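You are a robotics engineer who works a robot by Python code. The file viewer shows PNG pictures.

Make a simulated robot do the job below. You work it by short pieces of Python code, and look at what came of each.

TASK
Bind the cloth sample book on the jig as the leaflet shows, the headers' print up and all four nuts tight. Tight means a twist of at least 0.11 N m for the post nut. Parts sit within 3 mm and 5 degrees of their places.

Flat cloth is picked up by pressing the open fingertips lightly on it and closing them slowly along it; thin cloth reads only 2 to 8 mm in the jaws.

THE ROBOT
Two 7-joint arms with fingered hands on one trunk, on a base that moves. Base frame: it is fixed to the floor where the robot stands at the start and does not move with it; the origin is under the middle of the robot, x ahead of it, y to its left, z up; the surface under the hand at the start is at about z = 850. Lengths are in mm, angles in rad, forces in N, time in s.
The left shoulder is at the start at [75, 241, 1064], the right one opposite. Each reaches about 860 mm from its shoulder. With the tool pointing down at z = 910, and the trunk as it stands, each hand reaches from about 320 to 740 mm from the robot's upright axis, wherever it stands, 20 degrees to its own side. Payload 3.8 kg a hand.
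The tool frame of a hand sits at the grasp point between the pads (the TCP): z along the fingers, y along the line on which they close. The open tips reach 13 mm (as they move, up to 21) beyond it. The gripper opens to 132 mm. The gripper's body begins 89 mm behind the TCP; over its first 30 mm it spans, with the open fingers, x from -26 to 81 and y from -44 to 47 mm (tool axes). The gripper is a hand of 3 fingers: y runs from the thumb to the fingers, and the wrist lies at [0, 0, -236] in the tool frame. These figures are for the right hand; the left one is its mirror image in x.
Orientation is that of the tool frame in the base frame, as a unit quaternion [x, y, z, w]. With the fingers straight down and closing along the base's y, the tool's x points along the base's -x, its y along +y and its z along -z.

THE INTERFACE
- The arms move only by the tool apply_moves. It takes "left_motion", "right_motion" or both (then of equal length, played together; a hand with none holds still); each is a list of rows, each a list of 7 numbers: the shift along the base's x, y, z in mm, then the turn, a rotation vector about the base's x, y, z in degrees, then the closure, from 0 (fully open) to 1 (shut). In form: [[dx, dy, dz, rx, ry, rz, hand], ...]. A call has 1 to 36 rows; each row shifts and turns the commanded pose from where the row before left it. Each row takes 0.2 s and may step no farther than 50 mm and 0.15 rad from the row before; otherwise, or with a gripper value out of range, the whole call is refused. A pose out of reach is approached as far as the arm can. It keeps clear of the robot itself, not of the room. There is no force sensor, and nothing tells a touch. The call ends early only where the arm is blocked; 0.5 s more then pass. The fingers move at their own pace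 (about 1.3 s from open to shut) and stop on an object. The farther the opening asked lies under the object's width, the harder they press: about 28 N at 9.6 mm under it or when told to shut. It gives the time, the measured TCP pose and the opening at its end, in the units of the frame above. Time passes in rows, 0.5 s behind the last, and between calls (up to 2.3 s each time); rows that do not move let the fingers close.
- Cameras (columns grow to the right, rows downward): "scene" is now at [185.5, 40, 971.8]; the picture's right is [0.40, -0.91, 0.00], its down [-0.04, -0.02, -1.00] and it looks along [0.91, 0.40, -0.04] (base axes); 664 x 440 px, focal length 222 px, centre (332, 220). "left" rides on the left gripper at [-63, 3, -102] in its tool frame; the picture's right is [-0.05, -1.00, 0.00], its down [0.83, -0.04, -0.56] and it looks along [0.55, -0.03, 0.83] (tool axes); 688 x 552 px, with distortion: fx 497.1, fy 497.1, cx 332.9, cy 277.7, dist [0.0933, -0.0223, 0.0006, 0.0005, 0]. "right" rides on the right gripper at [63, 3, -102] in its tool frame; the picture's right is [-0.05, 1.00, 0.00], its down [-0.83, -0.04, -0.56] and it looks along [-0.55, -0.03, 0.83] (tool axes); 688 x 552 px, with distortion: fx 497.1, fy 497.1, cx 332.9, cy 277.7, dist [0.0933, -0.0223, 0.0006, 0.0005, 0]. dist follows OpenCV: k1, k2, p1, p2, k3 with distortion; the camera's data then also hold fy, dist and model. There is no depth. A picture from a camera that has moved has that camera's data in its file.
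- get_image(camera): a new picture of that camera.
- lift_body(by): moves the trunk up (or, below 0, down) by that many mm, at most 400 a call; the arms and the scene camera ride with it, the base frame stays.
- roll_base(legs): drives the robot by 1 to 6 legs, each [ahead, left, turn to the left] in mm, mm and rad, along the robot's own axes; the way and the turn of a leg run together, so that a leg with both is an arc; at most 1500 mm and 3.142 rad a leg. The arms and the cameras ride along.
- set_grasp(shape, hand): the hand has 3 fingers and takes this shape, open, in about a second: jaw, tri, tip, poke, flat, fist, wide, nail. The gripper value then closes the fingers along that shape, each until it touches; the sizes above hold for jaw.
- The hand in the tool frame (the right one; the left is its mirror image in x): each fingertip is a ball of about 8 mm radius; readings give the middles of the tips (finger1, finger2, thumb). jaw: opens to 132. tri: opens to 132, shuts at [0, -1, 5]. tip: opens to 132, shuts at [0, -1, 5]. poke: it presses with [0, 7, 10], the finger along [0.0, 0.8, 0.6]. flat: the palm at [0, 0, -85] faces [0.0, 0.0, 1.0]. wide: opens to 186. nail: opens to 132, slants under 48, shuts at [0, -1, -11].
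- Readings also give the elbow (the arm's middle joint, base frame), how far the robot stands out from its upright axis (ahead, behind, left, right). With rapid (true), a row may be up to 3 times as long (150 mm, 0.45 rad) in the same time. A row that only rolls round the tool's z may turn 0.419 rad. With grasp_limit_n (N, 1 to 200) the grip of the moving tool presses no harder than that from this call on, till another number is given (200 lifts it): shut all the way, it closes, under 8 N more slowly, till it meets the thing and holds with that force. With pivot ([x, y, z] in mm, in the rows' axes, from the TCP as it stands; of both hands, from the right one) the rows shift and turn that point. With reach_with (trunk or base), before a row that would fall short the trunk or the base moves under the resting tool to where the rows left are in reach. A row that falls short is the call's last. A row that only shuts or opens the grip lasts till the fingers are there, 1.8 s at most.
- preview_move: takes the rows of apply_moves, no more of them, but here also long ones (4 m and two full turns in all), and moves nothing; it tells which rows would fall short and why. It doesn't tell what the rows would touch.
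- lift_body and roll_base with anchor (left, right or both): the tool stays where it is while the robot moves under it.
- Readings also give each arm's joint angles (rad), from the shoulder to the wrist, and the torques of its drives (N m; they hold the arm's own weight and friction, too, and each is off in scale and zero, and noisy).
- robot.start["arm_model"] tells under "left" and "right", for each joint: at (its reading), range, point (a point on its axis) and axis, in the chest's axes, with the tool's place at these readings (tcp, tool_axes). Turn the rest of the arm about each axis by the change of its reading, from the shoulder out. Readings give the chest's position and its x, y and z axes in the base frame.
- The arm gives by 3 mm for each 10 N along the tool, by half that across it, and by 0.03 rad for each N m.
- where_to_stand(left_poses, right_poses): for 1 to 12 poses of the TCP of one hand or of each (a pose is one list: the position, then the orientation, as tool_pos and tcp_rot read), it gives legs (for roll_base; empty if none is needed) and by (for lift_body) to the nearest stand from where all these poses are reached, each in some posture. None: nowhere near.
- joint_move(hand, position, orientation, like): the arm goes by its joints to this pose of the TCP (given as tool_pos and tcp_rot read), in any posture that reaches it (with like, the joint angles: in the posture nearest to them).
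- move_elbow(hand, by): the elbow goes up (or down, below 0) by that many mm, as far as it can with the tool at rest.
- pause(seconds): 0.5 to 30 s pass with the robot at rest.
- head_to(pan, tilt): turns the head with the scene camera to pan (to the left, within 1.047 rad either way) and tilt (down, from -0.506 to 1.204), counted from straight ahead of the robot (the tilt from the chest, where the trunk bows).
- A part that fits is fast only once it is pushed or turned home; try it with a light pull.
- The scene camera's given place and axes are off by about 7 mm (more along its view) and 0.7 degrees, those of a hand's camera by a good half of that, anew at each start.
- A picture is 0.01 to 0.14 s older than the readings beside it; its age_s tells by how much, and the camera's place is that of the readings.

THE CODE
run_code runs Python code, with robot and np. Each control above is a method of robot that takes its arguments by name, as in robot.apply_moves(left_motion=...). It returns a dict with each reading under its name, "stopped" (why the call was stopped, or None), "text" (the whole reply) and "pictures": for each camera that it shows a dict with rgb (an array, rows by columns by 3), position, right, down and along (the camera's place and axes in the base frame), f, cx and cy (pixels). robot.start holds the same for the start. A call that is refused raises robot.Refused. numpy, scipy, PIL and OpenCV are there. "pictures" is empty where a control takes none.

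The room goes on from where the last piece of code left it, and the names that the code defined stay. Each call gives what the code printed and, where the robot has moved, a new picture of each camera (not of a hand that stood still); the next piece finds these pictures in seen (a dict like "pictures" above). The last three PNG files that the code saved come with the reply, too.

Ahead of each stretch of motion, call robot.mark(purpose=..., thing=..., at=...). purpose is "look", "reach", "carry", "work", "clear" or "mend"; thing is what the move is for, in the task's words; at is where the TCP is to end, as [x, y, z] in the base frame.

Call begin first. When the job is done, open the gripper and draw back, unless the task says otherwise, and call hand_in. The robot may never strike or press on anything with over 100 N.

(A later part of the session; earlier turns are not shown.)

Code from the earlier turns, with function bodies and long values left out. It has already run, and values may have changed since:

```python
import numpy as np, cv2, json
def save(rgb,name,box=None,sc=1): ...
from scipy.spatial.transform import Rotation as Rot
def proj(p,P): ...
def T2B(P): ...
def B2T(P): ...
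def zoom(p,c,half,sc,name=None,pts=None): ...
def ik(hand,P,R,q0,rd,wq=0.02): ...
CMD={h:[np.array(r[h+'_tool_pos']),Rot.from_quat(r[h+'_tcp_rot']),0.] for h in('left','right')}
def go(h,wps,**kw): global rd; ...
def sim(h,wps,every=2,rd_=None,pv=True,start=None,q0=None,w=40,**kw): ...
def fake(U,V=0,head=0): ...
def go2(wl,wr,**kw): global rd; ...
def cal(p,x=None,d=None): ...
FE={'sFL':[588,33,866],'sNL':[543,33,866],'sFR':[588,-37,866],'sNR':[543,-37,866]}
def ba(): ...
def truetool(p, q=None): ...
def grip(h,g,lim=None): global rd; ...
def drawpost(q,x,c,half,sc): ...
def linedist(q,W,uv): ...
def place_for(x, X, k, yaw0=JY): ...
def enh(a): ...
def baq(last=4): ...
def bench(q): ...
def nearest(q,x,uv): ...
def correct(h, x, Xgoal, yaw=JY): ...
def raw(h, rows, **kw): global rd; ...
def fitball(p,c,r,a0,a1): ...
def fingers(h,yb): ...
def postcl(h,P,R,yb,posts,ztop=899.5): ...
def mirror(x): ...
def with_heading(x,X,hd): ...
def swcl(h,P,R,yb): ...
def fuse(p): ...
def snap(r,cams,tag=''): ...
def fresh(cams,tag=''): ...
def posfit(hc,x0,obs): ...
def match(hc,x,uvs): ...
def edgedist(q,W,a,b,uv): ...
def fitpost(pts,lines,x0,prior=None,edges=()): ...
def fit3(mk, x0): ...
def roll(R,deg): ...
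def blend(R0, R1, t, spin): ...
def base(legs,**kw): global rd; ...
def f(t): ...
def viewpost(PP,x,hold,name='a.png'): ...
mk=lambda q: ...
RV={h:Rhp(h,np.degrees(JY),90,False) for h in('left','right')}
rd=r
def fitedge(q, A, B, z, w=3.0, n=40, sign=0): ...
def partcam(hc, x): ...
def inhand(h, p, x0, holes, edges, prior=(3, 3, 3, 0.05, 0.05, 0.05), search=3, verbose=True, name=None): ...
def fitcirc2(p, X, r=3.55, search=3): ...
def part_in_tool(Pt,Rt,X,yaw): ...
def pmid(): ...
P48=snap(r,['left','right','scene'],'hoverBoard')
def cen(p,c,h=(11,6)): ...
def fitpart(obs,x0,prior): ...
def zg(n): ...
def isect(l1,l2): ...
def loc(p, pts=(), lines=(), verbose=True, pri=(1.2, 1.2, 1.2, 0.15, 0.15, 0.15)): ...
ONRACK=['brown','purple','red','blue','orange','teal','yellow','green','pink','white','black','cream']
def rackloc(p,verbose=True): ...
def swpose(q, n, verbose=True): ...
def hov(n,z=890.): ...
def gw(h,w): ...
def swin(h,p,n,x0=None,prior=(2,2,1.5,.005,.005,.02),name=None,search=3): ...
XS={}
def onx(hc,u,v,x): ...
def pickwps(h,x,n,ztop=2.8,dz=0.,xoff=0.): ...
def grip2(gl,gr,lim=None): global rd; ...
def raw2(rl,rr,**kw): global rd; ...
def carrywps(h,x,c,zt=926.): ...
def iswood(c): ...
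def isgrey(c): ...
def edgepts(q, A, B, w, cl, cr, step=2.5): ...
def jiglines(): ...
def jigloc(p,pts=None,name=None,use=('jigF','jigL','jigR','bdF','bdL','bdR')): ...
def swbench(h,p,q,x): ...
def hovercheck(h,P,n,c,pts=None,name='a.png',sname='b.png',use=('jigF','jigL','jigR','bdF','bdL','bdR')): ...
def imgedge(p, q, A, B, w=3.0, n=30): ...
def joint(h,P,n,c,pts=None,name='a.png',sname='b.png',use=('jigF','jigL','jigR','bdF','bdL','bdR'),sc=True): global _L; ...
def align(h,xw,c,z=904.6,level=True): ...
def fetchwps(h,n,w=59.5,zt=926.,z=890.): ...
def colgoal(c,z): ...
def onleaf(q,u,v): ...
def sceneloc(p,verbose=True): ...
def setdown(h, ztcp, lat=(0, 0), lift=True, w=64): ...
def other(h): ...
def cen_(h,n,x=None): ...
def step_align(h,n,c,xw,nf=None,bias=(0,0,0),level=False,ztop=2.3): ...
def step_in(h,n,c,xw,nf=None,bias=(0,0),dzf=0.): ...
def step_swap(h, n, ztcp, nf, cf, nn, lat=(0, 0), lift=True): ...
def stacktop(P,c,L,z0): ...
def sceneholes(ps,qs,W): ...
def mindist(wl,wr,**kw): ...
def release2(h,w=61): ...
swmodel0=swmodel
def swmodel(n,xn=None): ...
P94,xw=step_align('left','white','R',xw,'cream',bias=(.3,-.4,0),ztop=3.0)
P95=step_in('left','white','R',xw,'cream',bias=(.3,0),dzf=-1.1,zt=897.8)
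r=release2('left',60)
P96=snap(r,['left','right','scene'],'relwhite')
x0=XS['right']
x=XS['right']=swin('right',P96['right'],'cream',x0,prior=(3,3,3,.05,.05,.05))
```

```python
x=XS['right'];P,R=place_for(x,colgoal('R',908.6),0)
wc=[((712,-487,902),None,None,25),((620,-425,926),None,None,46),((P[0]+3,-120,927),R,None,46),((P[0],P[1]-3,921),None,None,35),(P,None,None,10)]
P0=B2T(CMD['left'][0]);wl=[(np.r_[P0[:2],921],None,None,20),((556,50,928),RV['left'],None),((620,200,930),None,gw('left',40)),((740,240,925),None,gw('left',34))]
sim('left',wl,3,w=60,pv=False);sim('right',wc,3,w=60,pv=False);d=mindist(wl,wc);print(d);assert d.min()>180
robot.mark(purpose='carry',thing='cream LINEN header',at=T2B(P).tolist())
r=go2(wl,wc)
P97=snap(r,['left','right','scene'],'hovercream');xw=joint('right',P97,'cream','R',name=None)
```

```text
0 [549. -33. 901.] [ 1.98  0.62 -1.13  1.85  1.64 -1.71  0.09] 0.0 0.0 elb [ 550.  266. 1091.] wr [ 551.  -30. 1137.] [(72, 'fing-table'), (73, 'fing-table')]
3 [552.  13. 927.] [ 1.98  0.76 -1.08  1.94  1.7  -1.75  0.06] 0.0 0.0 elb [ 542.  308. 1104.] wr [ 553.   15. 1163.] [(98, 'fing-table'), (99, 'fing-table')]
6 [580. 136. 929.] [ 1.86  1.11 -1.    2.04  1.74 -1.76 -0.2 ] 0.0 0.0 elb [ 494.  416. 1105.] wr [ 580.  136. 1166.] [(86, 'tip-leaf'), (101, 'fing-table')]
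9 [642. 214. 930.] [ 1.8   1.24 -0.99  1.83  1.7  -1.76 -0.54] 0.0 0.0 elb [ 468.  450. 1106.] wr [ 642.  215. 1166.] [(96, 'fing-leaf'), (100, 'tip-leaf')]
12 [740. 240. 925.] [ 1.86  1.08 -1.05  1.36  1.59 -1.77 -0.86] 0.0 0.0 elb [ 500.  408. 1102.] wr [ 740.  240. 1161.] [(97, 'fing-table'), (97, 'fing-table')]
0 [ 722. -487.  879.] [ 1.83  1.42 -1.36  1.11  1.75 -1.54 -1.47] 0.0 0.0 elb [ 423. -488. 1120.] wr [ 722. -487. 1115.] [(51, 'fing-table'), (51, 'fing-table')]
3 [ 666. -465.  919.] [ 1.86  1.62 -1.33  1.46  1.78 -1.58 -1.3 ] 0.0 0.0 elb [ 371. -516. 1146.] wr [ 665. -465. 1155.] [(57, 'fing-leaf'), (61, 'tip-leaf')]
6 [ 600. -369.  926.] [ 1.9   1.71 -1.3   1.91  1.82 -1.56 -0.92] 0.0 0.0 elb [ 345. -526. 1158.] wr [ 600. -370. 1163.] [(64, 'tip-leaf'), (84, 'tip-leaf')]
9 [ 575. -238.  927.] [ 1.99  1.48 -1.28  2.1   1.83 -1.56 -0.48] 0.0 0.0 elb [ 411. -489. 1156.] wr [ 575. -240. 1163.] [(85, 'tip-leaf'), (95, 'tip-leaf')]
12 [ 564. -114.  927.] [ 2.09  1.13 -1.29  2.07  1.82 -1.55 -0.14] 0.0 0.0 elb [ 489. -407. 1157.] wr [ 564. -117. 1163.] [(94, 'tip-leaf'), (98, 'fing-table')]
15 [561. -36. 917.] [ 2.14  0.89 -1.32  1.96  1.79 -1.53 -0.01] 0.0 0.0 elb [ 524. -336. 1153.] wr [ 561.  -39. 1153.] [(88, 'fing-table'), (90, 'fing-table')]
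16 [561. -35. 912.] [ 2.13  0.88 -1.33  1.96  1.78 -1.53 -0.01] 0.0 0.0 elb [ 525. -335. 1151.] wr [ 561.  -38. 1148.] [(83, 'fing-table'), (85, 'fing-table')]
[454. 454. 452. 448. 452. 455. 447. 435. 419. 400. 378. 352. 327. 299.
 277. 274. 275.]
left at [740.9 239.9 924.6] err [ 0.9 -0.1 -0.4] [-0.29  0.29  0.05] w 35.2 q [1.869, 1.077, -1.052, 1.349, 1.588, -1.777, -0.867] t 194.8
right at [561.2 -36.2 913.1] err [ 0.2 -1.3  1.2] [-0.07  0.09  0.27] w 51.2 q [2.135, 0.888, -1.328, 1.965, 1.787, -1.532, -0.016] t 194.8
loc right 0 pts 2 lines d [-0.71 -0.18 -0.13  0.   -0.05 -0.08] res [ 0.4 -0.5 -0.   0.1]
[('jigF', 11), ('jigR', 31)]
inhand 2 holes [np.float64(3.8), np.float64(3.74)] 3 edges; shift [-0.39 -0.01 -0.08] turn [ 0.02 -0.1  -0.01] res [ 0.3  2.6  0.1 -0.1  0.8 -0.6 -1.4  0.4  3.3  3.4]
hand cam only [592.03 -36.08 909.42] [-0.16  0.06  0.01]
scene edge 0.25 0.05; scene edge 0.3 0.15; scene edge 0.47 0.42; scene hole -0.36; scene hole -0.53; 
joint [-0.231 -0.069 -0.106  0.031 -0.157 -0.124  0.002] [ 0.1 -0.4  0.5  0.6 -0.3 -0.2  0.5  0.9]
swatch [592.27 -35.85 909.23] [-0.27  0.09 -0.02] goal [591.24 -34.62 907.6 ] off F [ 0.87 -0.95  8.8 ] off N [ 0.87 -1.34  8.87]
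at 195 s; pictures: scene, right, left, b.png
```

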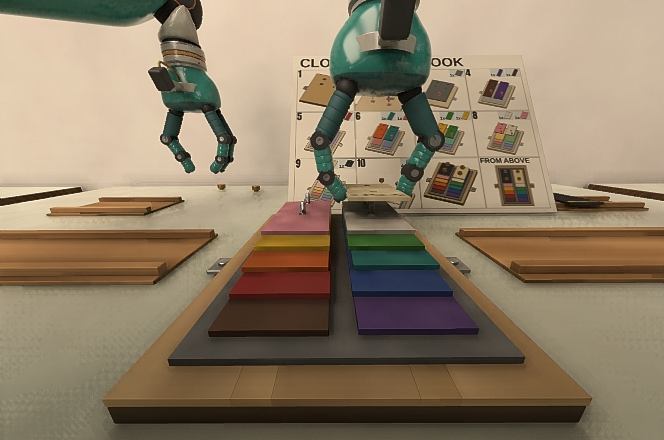

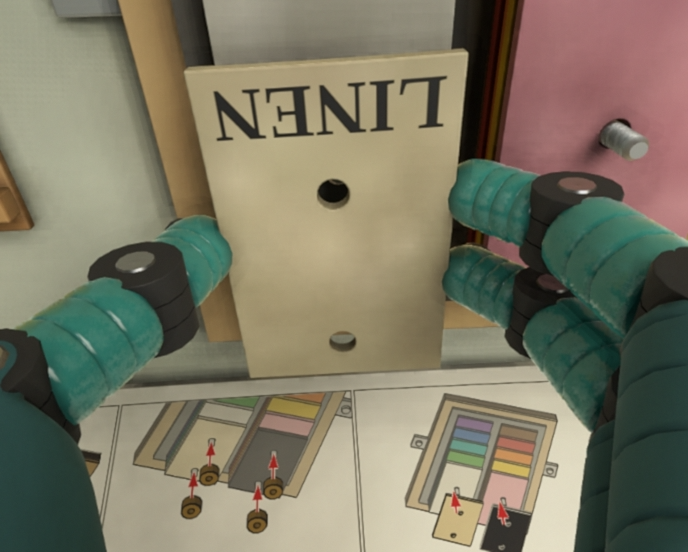

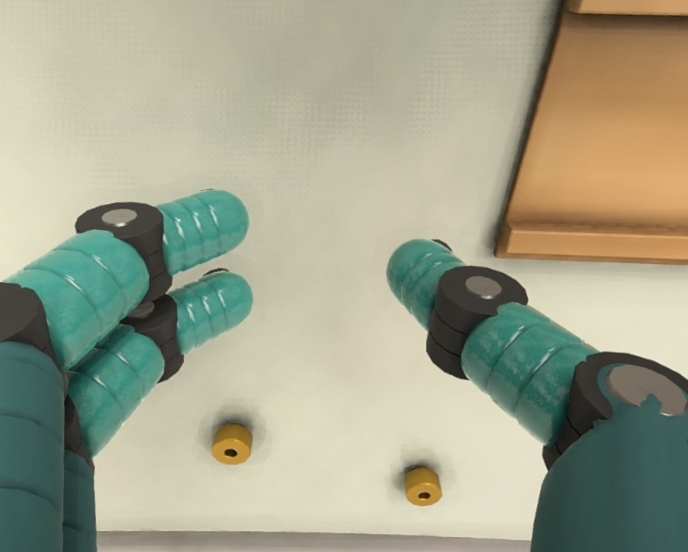

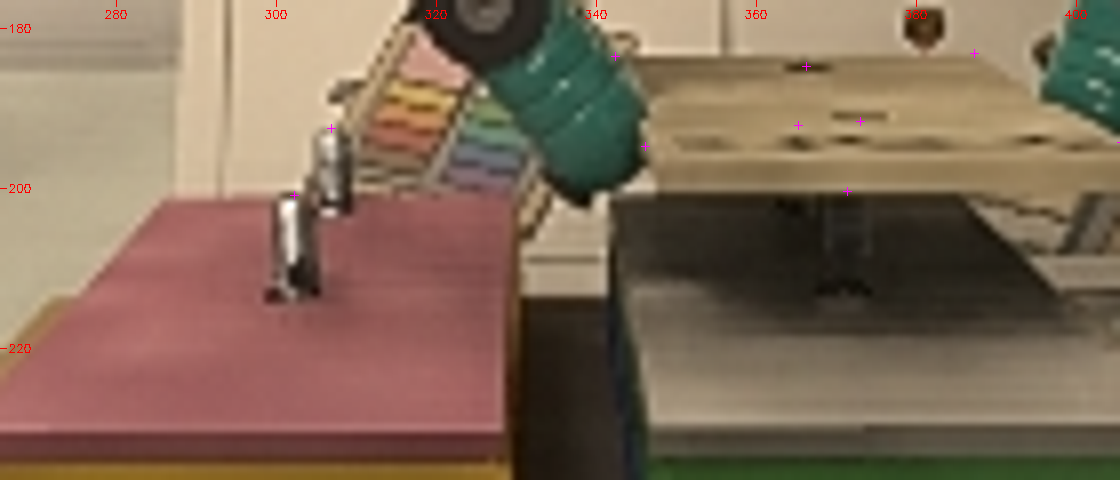

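```python
def swmodel(n,xn=None):
    H,E=swmodel0(n,xn)
    if n in('white','cream'): E=E[:2]
    return H,E
XS['right']=swin('right',P96['right'],'cream',XS['right'],prior=(3,3,3,.05,.05,.05))
xw=joint('right',P97,'cream','R',name=None,sname=None)
P98,xw=step_align('right','cream','R',xw,None,bias=(.3,-.2,0))
```

```text
inhand 2 holes [np.float64(3.77), np.float64(3.71)] 2 edges; shift [0.39 0.01 0.14] turn [-0.11  0.19  0.  ] res [ 0.3 -0.4 -0.3  0.3  0.6 -0.  -1.1  0.5]
loc right 0 pts 2 lines d [-0.71 -0.18 -0.13  0.   -0.05 -0.08] res [ 0.4 -0.5 -0.   0.1]
[('jigF', 11), ('jigR', 31)]
inhand 2 holes [np.float64(3.82), np.float64(3.75)] 2 edges; shift [-0.4   0.    0.16] turn [0.03 0.16 0.02] res [ 0.3 -0.  -0.  -0.   0.  -0.1 -0.7  0.1]
hand cam only [592.04 -36.07 909.13] [-0.24  0.41  0.03]
scene edge -0.05 0.1; scene edge 0.15 0.15; scene edge 0.45 0.4; scene hole -0.34; scene hole -0.53; 
joint [-0.205 -0.104 -0.397  0.03  -0.146 -0.118  0.001] [ 0.1 -0.4  0.5  0.6 -0.  -0.3  0.4  0.9]
swatch [592.06 -35.78 909.21] [-0.33  0.44  0.01] goal [591.24 -34.62 907.6 ] off F [ 0.66 -0.88  8.78] off N [ 0.66 -1.29  9.13]
shift [-0.82  1.16 -3.71] turn [0. 0. 0.]
right at [560.8 -35.1 909.1] err [ 0.3 -1.2  0.9] [-0.07  0.09  0.16] w 51.2 q [2.128, 0.883, -1.332, 1.97, 1.778, -1.527, -0.01] t 195.4
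loc right 0 pts 2 lines d [-0.85 -0.44 -0.13  0.02 -0.06 -0.07] res [ 0.3 -0.4 -0.1  0.2]
[('jigF', 13), ('jigR', 28)]
inhand 2 holes [np.float64(3.79), np.float64(3.76)] 2 edges; shift [ 0.06 -0.   -0.1 ] turn [ 0.02 -0.03  0.01] res [ 0.5 -0.3 -0.2  0.2  0.   0.  -0.8  0.4]
hand cam only [590.87 -35.3  905.13] [-0.18  0.46  0.03]
scene edge -0.4 0.07; scene edge 0.17 0.57; scene edge 1.35 0.05; scene hole -0.39; scene hole 0.28; 
joint [-0.816 -0.517 -0.637  0.014 -0.027 -0.088 -0.001] [ 0.2 -0.4 -0.2  0.3  0.2  1.4 -1.2]
swatch [590.49 -35.16 905.58] [-0.17  0.46  0.06] goal [591.24 -34.62 907.6 ] off F [-0.91 -0.26  5.15] off N [-0.91 -0.71  5.51]
at 195 s; pictures: scene, right, b.png
```

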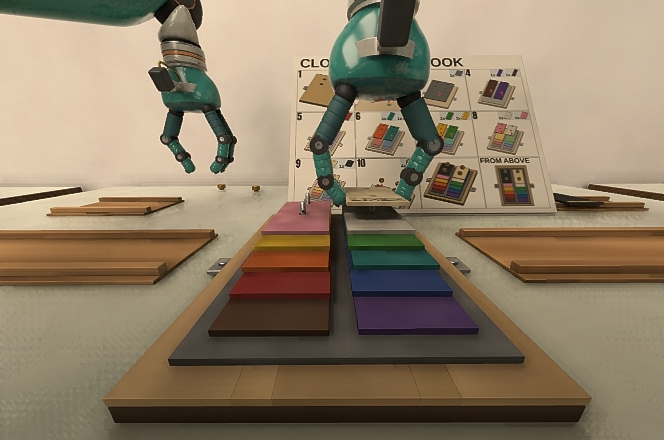

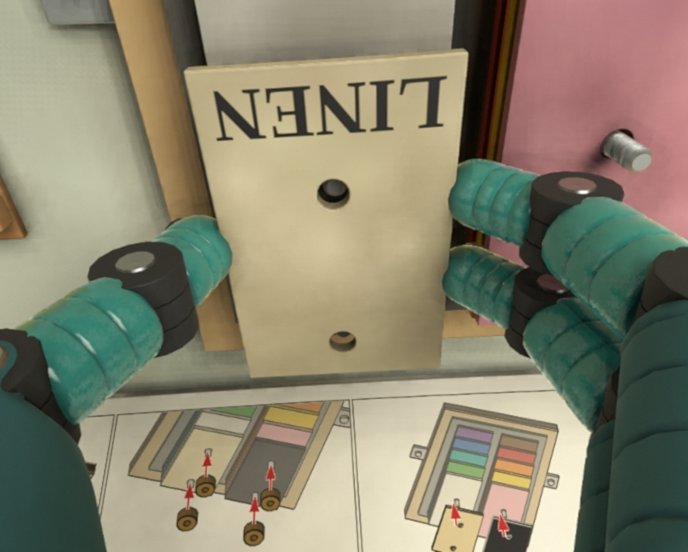

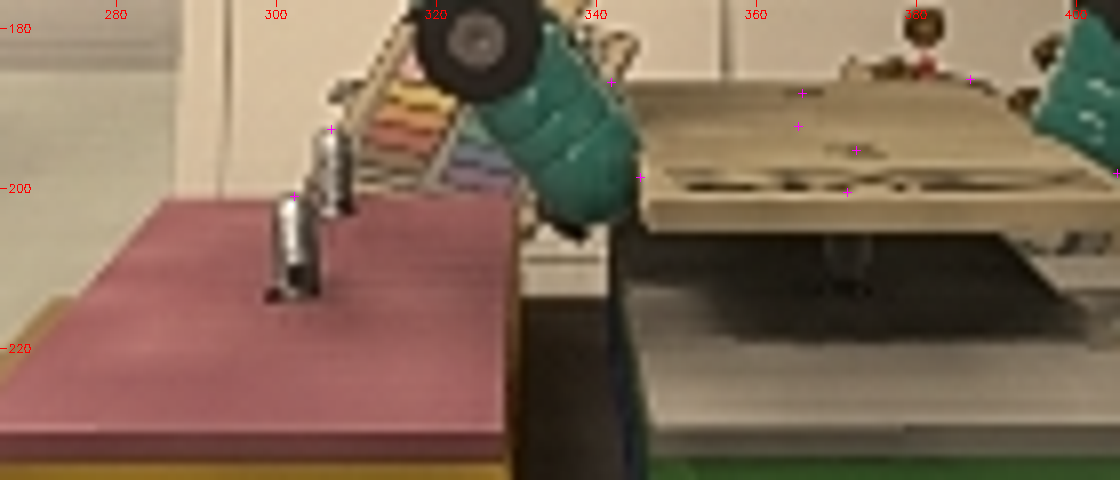

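```python
P99=step_in('right','cream','R',xw,None,bias=(-.35,-.2),zt=898.4)
```

```text
corr [0.41 0.34]
right at [560.6 -36.  901.9] err [-0.2 -2.4  0.8] [-0.19  0.11  0.27] w 51.2 q [2.117, 0.878, -1.337, 1.969, 1.766, -1.52, -0.009] t 196.3
at 196 s; pictures: scene, right, a.png
```

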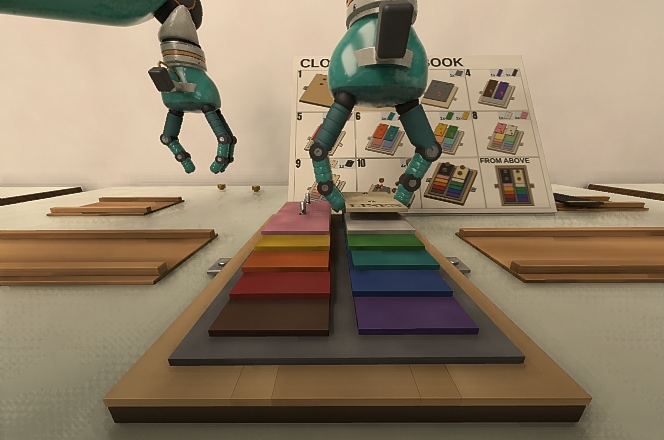

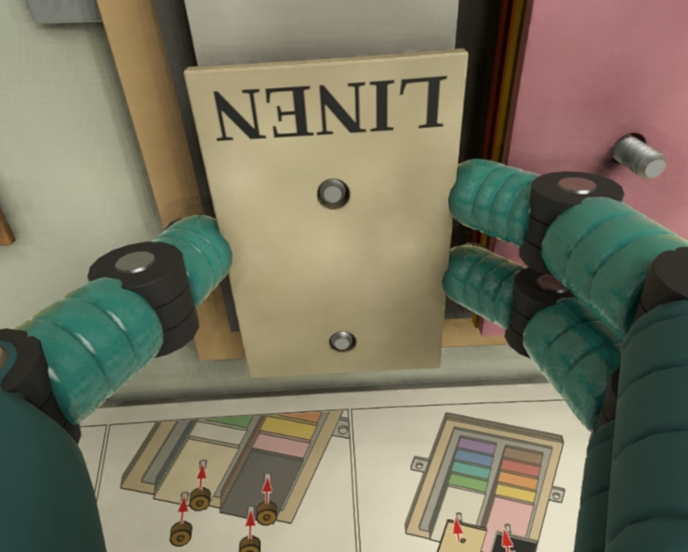

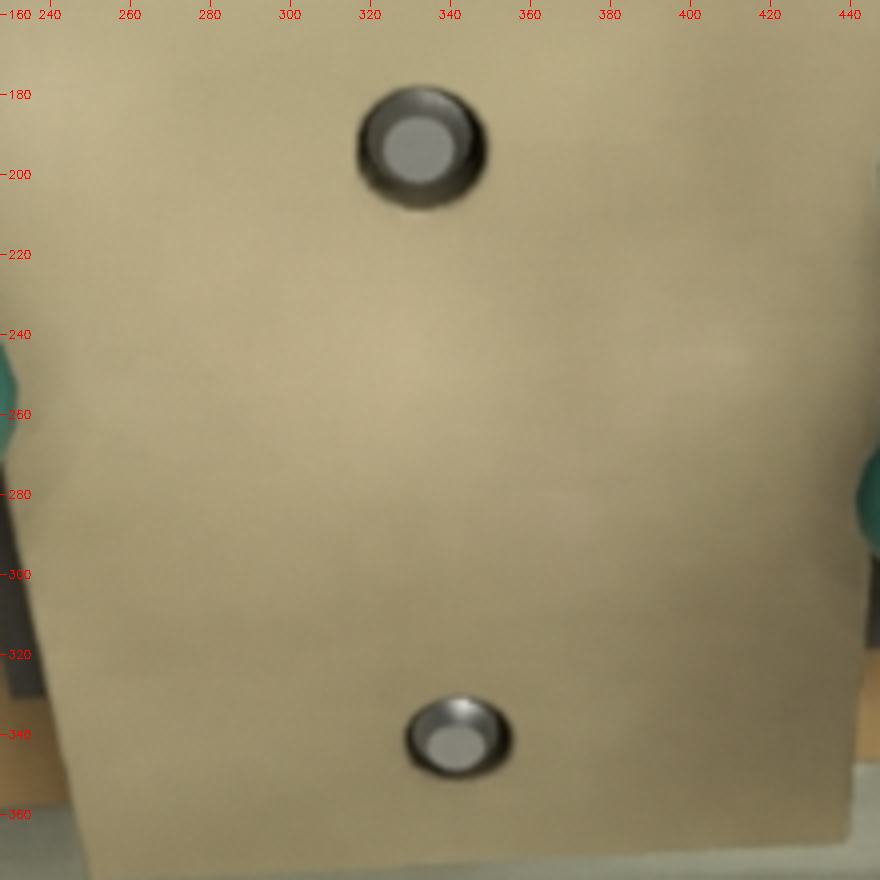

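```python
robot.mark(purpose='clear',thing='cream LINEN header',at=CMD['right'][0].tolist())
r=grip('right',gw('right',60))
P100=snap(r,['right','scene'],'relcream');print('cream',stacktop(P100,'R',85,892))
qs=bench(sceneloc(P100['scene'],False));print([onleaf(qs,*uv).round(1) for uv in((556,212),(524.5,56),(287.5,212),(295,56))])
RL=Rot.from_rotvec([0,0,np.pi/2])*RV['right'];H=hov('black')
P0=B2T(CMD['right'][0])
wr=[(np.r_[P0[:2],921],None,None,20),((565,-110,927),Rot.from_rotvec([0,0,.3])*RV['right'],None),((608,-400,930),Rot.from_rotvec([0,0,1.3])*RV['right'],gw('right',80),46),((690,-432,915),RL,gw('right',96),40),(H+[0,-2,10],None,None,25),(H,None,None,14),(H-[0,0,22],None,None,14)]
sim('right',wr,2,w=96,astep=.135);
```

```text
right at [560.5 -36.1 902.1] err [-0.4 -2.4  1. ] [-0.19  0.11  0.27] w 59.5 q [2.117, 0.88, -1.337, 1.969, 1.766, -1.52, -0.01] t 197.3
[[11.5, 38.0, 5.2], [-11.8, 37.8, 4.8], [0.5, -37.4, 3.4]]
cream [891.58, 893.91]
[array([ 659. , -345. ,  855.1]), array([ 831.7, -370.1, 1120.6]), array([660.3,  74.6, 857. ]), array([ 832.7,   74.9, 1122.1])]
0 [561. -34. 901.] [ 2.12  0.87 -1.34  1.97  1.76 -1.52 -0.  ] 0.0 0.0 elb [ 527. -334. 1143.] wr [ 561.  -37. 1137.] [(72, 'fing-table'), (74, 'fing-table')]
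2 [561. -40. 923.] [ 2.15  0.9  -1.31  1.96  1.81 -1.56 -0.09] 0.0 0.0 elb [ 523. -339. 1154.] wr [ 562.  -42. 1159.] [(94, 'fing-table'), (96, 'fing-table')]
4 [ 565. -116.  927.] [ 2.08  1.12 -1.27  2.06  1.82 -1.59 -0.48] 0.0 0.0 elb [ 491. -405. 1151.] wr [ 565. -116. 1163.] [(89, 'tip-leaf'), (99, 'fing-table')]
6 [ 571. -199.  928.] [ 2.    1.36 -1.23  2.11  1.83 -1.6  -0.95] 0.0 0.0 elb [ 439. -467. 1149.] wr [ 571. -199. 1165.] [(73, 'tip-leaf'), (86, 'fing-leaf')]
8 [ 580. -289.  929.] [ 1.92  1.59 -1.22  2.06  1.83 -1.59 -1.5 ] 0.0 0.0 elb [ 379. -510. 1151.] wr [ 581. -289. 1166.] [(57, 'tip-leaf'), (67, 'fing-leaf')]
10 [ 595. -366.  930.] [ 1.87  1.72 -1.23  1.93  1.83 -1.59 -2.03] 0.0 0.0 elb [ 343. -526. 1154.] wr [ 595. -366. 1166.] [(52, 'tip-leaf'), (62, 'fing-leaf')]
12 [ 626. -414.  928.] [ 1.84  1.69 -1.24  1.73  1.8  -1.6  -2.47] 0.0 0.0 elb [ 349. -525. 1149.] wr [ 627. -414. 1164.] [(65, 'tip-leaf'), (67, 'fing-leaf')]
14 [ 702. -429.  911.] [ 1.85  1.47 -1.27  1.36  1.73 -1.62 -2.82] 0.0 0.0 elb [ 411. -495. 1129.] wr [ 702. -429. 1148.] [(51, 'wrist-leaf'), (64, 'fing-leaf')]
16 [ 722. -412.  889.] [ 1.84  1.39 -1.28  1.3   1.71 -1.58 -2.81] 0.0 0.0 elb [ 431. -481. 1118.] wr [ 722. -412. 1125.] [(20, 'wrist-leaf'), (39, 'tip-leaf')]
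18 [ 722. -412.  868.] [ 1.8   1.38 -1.29  1.31  1.7  -1.54 -2.8 ] 0.0 0.0 elb [ 432. -482. 1111.] wr [ 722. -412. 1104.] [(16, 'wrist-leaf'), (39, 'tip-leaf')]
every row is in reach
right fingertips at the last pose, as now bent (base frame): [[796.0, -119.0, 864.0], [787.0, -97.0, 864.0], [862.0, -78.0, 865.0]]
at 197 s; pictures: scene, right
```

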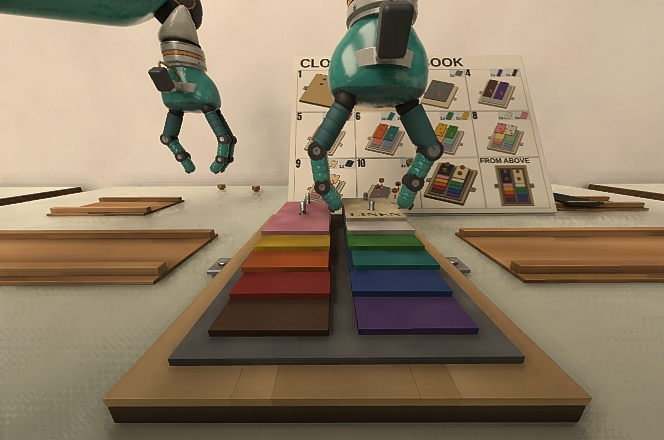

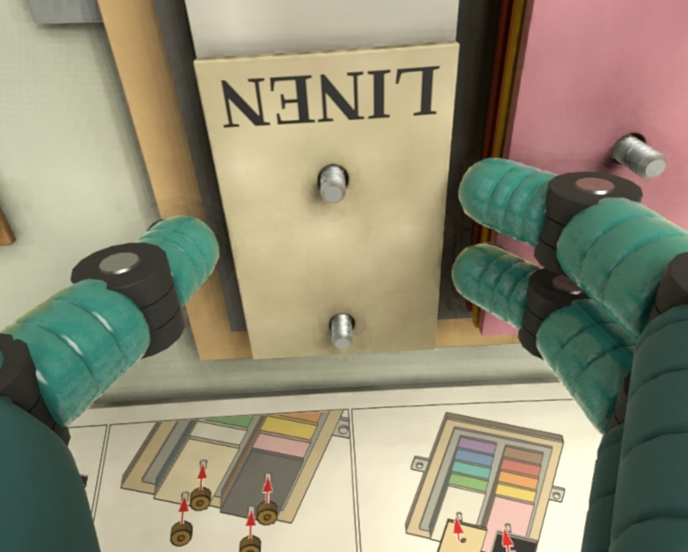

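```python
robot.mark(purpose='reach',thing='black BUCKRAM header',at=T2B(hov('black',868)).tolist())
r=go('right',wr[:-1],astep=.135)
P101=snap(r,['right','scene'],'hovblack')
def swmodel(n,xn=None):
    H,E=swmodel0(n,xn)
    if n in('white','cream'): E=E[:2]
    if n=='black': E=[((8,28),(-69,28)),((12,24),(12,-24)),((-73,-24),(-73,24))]
    return H,E
XS['right']=swin('right',P101['right'],'black',name='a.png');print(cen_('right','black'),rd['right_fingertips'])
```

```text
right at [ 719.9 -413.   890.7] err [-2.3 -1.2  0.7] [-0.32  0.07 -0.28] w 95.0 q [1.81, 1.393, -1.246, 1.306, 1.691, -1.592, -2.8] t 201.2
inhand 2 holes [np.float64(3.76), np.float64(3.76)] 3 edges; shift [-1.08  0.38 -0.13] turn [-0.26 -0.2   0.08] res [-0.2  0.  -1.1 -0.5  0.7  0.5  0.4  1.3 -0.6 -0.6]
[-2.4  -1.23 25.22] [[11.8, 55.8, 4.7], [-11.7, 55.5, 6.0], [0.3, -55.3, 3.7]]
at 201 s; pictures: scene, right, a.png
```

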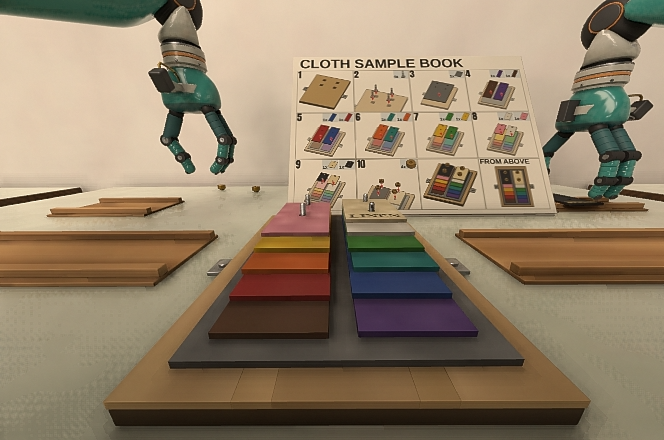

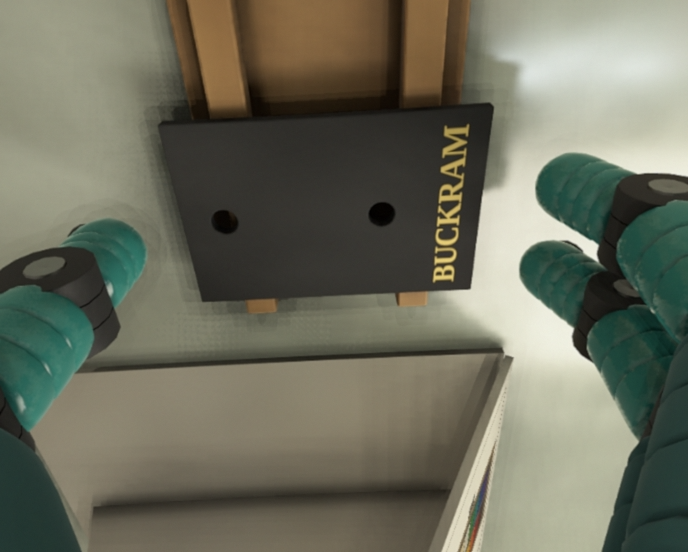

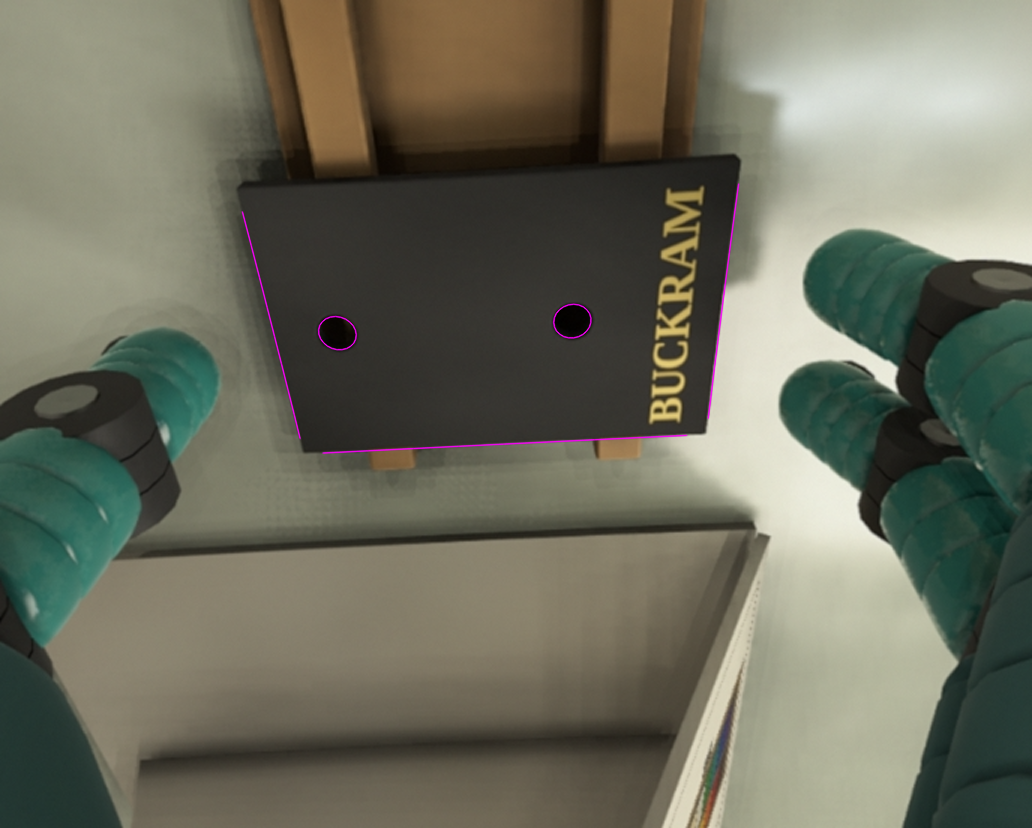

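```python
ps=P101['scene'];qs=bench(sceneloc(ps,False));P,R=truetool(P101['right'],cal(P101['right']))
W=lambda v:B2T(P+R.apply(v))
pts=[proj(qs,W(v))[0] for v in([63,3,-102],[0,0,-102],[-63,0,-102],[0,0,-236],[0,60,-102],[0,-60,-102])]
print(np.round(pts,1));zoom(ps,(595,110),(69,110),5,'a.png',pts=pts)
ps=P48['scene'];qs=bench(cal(ps));P,R=truetool(P48['right'])
pts=[proj(qs,W(v))[0] for v in([63,3,-102],[0,0,-102],[-63,0,-102])]
zoom(ps,(560,100),(104,100),5,'b.png',pts=pts);
zoom(P101['scene'],(180,90),(70,90),5,'c.png');
```

```text
[[626.6 121.1]
 [585.6 121.8]
 [547.  122.3]
 [616.2  22.1]
 [632.5 116.8]
 [551.4 125.5]]
at 201 s; pictures: a.png, b.png, c.png
```

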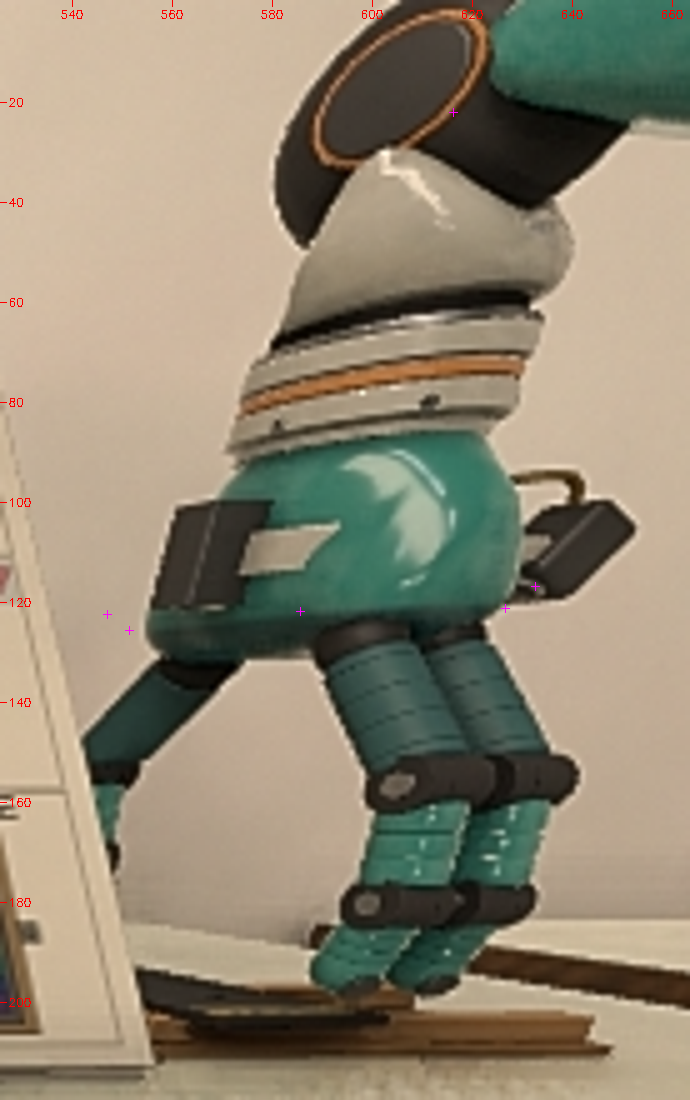

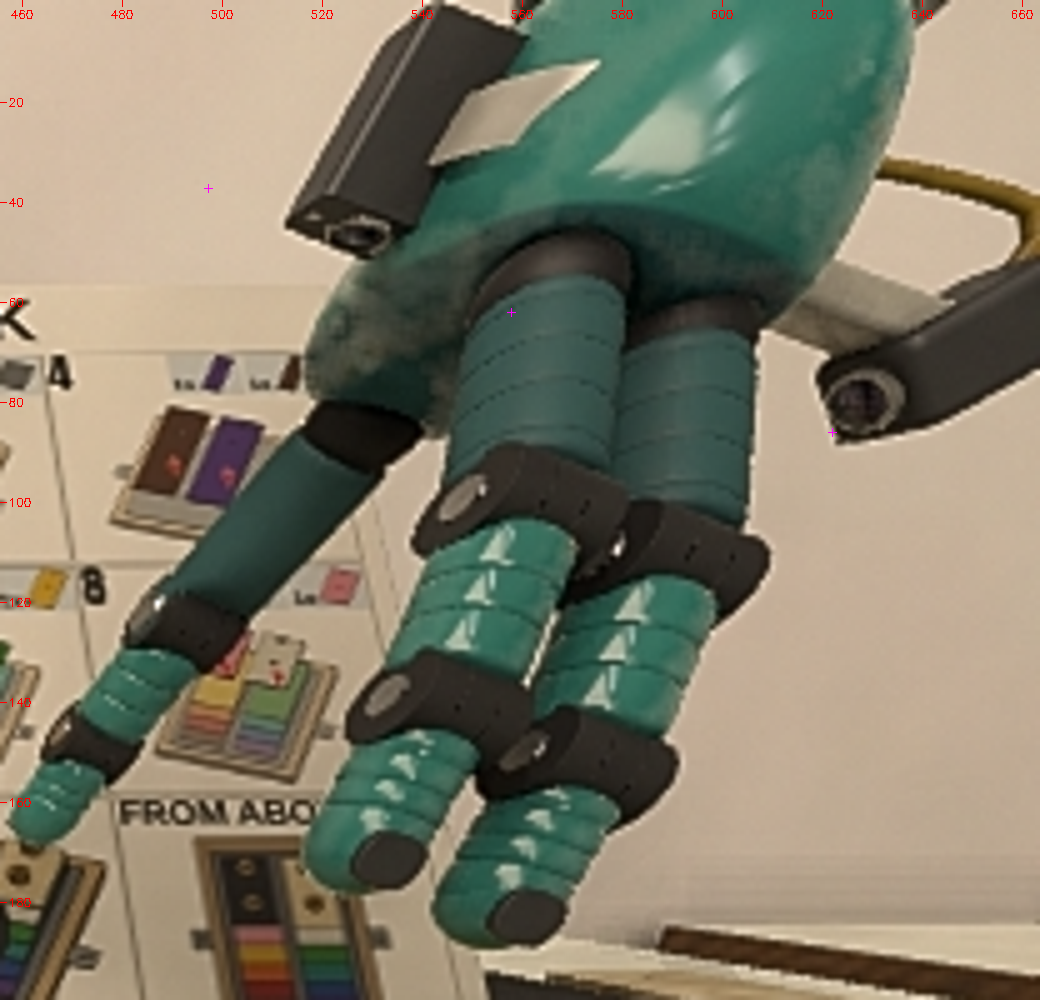

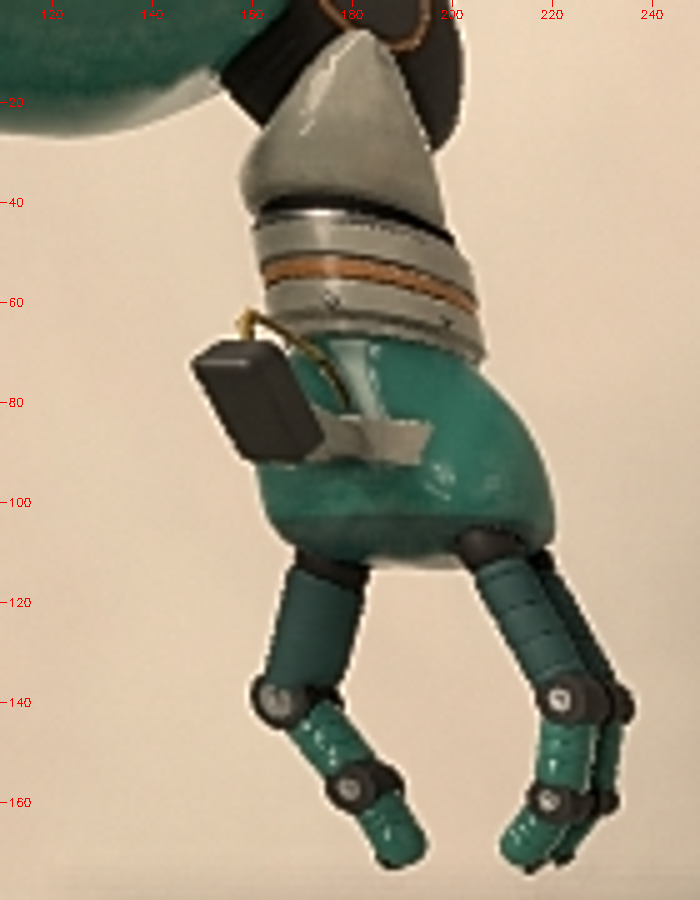

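```python
c=cen_('right','black');d=B2T(CMD['right'][1].apply(c-[-5.5,0,2.6]));P0=B2T(CMD['right'][0]);print(d.round(2))
r=go('right',[(np.r_[(P0+d)[:2],P0[2]+d[2]+13],None,None,9),(P0+d,None,None,7)])
P102=snap(r,['right','scene'],'atblack');XS['right']=swin('right',P102['right'],'black');c=cen_('right','black');print(c)
assert 1.5<c[2]<4 and abs(c[1])<3
r=raw('right',[[0,0,0,0,0,0,1],[0,0,3,0,0,0,1],[0,-1,7,0,0,0,1]],grasp_limit_n=10)
P103=snap(r,['right','scene'],'liftblack');XS['right']=swin('right',P103['right'],'black',XS['right'],prior=(3,3,3,.05,.05,.05),name='a.png');print(cen_('right','black'),rd['right_fingertips'])
```

```text
[  1.22  -3.11 -22.62]
right at [ 722.7 -416.7  867.8] err [-0.8 -1.7  0.4] [-0.32  0.07 -0.28] w 95.0 q [1.766, 1.382, -1.248, 1.299, 1.679, -1.546, -2.806] t 202.3
inhand 2 holes [np.float64(3.75), np.float64(3.79)] 3 edges; shift [-1.17 -0.13 -0.32] turn [-0.15 -0.25  0.02] res [ 0.2 -0.1 -0.8 -0.4  0.5  0.7  0.4  0.1 -0.7 -0.3]
[-5.28  0.65  2.53]
right at [ 722.7 -418.4  877.8] err [-0.7 -2.5  0.4] [-0.35 -0.09 -0.28] w 80.0 q [1.782, 1.386, -1.239, 1.293, 1.682, -1.569, -2.812] t 203.8
inhand 2 holes [np.float64(3.78), np.float64(3.82)] 3 edges; shift [ 0.03 -1.84  0.29] turn [ 0.99  0.56 -0.01] res [-0.1  0.1 -0.5 -0.2  0.4 -0.2  0.2  0.5 -1.   0. ]
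[-5.25 -1.18  2.51] [[11.3, 47.1, 5.0], [-12.3, 46.8, 5.6], [0.0, -50.1, 3.9]]
at 204 s; pictures: scene, right, a.png
```

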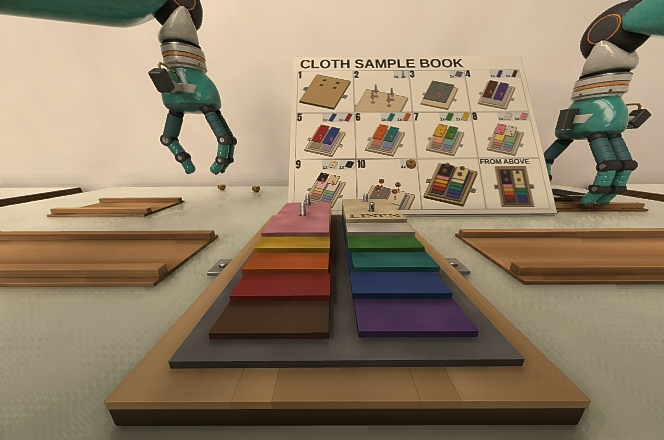

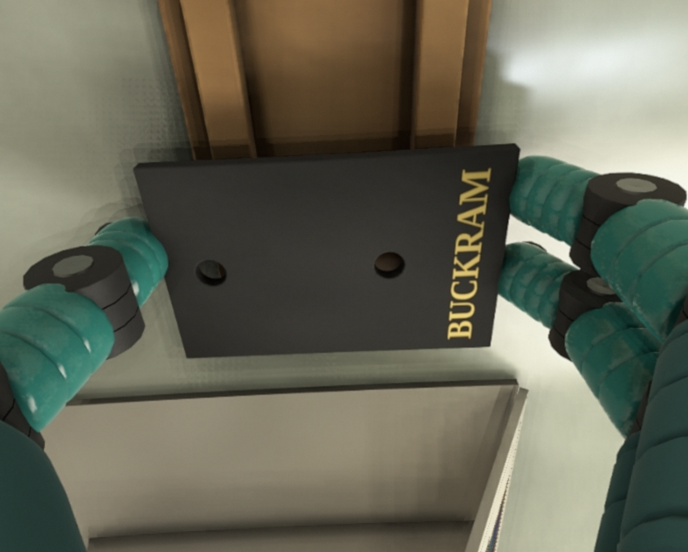

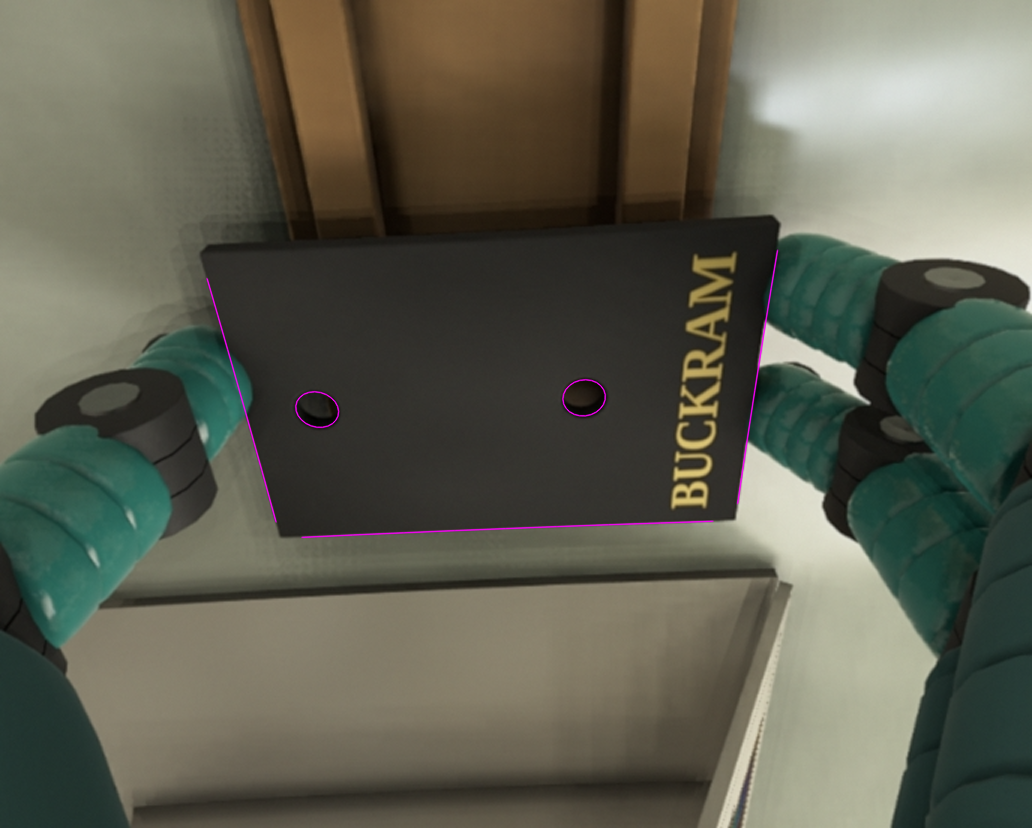

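```python
ONRACK.remove('black');x=XS['right'];P,R=place_for(x,colgoal('L',908.8),0);print(P)
wc=[((708,-424,900),None,None,25),((605,-415,925),None,None,46),((P[0]+10,-300,928),None,None,40),((P[0],-60,927),R,None,46),((P[0],P[1]-3,921),None,None,35),(P,None,None,10)]
sim('right',wc,2,w=84)
robot.mark(purpose='carry',thing='black BUCKRAM header',at=T2B(P).tolist())
r=go('right',wc)
P104=snap(r,['right','scene'],'hoverblack');xw=joint('right',P104,'black','L',name='a.png')
```

```text
[559.26028128  30.4159545  911.41513163]
0 [ 723. -416.  877.] [ 1.78  1.38 -1.24  1.28  1.68 -1.57 -2.82] 0.0 0.0 elb [ 432. -481. 1111.] wr [ 723. -416. 1114.] [(21, 'wrist-leaf'), (43, 'tip-leaf')]
2 [ 703. -424.  903.] [ 1.8   1.46 -1.22  1.37  1.71 -1.61 -2.8 ] 0.0 0.0 elb [ 413. -494. 1124.] wr [ 703. -424. 1139.] [(44, 'wrist-leaf'), (56, 'tip-leaf')]
4 [ 614. -417.  924.] [ 1.77  1.73 -1.2   1.77  1.8  -1.58 -2.66] 0.0 0.0 elb [ 337. -529. 1151.] wr [ 614. -417. 1160.] [(62, 'tip-leaf'), (63, 'fing-leaf')]
6 [ 582. -372.  927.] [ 1.79  1.76 -1.18  1.97  1.83 -1.57 -2.48] 0.0 0.0 elb [ 328. -531. 1156.] wr [ 582. -373. 1163.] [(51, 'tip-leaf'), (58, 'fing-leaf')]
8 [ 568. -290.  928.] [ 1.86  1.62 -1.16  2.11  1.83 -1.59 -2.19] 0.0 0.0 elb [ 371. -514. 1150.] wr [ 568. -290. 1164.] [(59, 'tip-leaf'), (66, 'fing-leaf')]
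10 [ 563. -207.  928.] [ 1.94  1.39 -1.17  2.14  1.81 -1.62 -1.92] 0.0 0.0 elb [ 432. -474. 1144.] wr [ 563. -205. 1164.] [(64, 'tip-leaf'), (71, 'fing-leaf')]
12 [ 560. -121.  927.] [ 2.03  1.12 -1.21  2.09  1.8  -1.63 -1.7 ] 0.0 0.0 elb [ 491. -408. 1142.] wr [ 559. -117. 1164.] [(66, 'tip-leaf'), (73, 'fing-leaf')]
14 [559. -44. 927.] [ 2.09  0.88 -1.24  1.97  1.78 -1.64 -1.58] 0.0 0.0 elb [ 526. -336. 1143.] wr [ 558.  -39. 1163.] [(66, 'tip-leaf'), (74, 'fing-leaf')]
16 [559.  23. 922.] [ 2.14  0.67 -1.27  1.81  1.75 -1.63 -1.52] 0.0 0.0 elb [ 541. -270. 1142.] wr [ 558.   28. 1159.] [(64, 'tip-leaf'), (71, 'fing-leaf')]
18 [559.  30. 911.] [ 2.13  0.65 -1.28  1.8   1.73 -1.61 -1.52] 0.0 0.0 elb [ 543. -263. 1136.] wr [ 558.   35. 1148.] [(58, 'tip-leaf'), (65, 'fing-leaf')]
every row is in reach
right fingertips at the last pose, as now bent (base frame): [[463.0, 219.0, 907.0], [454.0, 241.0, 905.0], [548.0, 267.0, 908.0]]
right at [558.9  29.1 910.3] err [-0.3 -1.3 -1.1] [-0.15 -0.07 -0.11] w 78.6 q [2.128, 0.651, -1.285, 1.805, 1.733, -1.611, -1.511] t 207.7
loc right 0 pts 2 lines d [-0.08 -0.54  0.03  0.05  0.02 -0.04] res [ 0.3 -0.3 -0.1  0. ]
[('jigF', 27), ('jigL', 6)]
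inhand 2 holes [np.float64(3.8), np.float64(3.82)] 3 edges; shift [-0.08 -0.95 -0.18] turn [ 0.6  -0.    0.06] res [-0.1  0.1 -0.4 -0.   0.1 -0.3  0.7  0.1 -1.3  0.4]
hand cam only [591.45  34.48 908.64] [ 0.61  0.1  -0.27]
scene edge -1.25 0.8; scene edge 0.3 1.15; scene edge -0.5 0.0; 
joint [ 0.061 -0.659 -0.549  0.043  0.03  -0.034 -0.   ] [ 0.3 -0.3 -0.   0.   0.4]
swatch [591.25  34.06 909.12] [ 0.62  0.11 -0.27] goal [590.99  35.47 907.6 ] off F [ 0.65 -1.44  8.69] off N [ 0.45 -1.22  8.77]
at 208 s; pictures: scene, right, a.png, b.png
```

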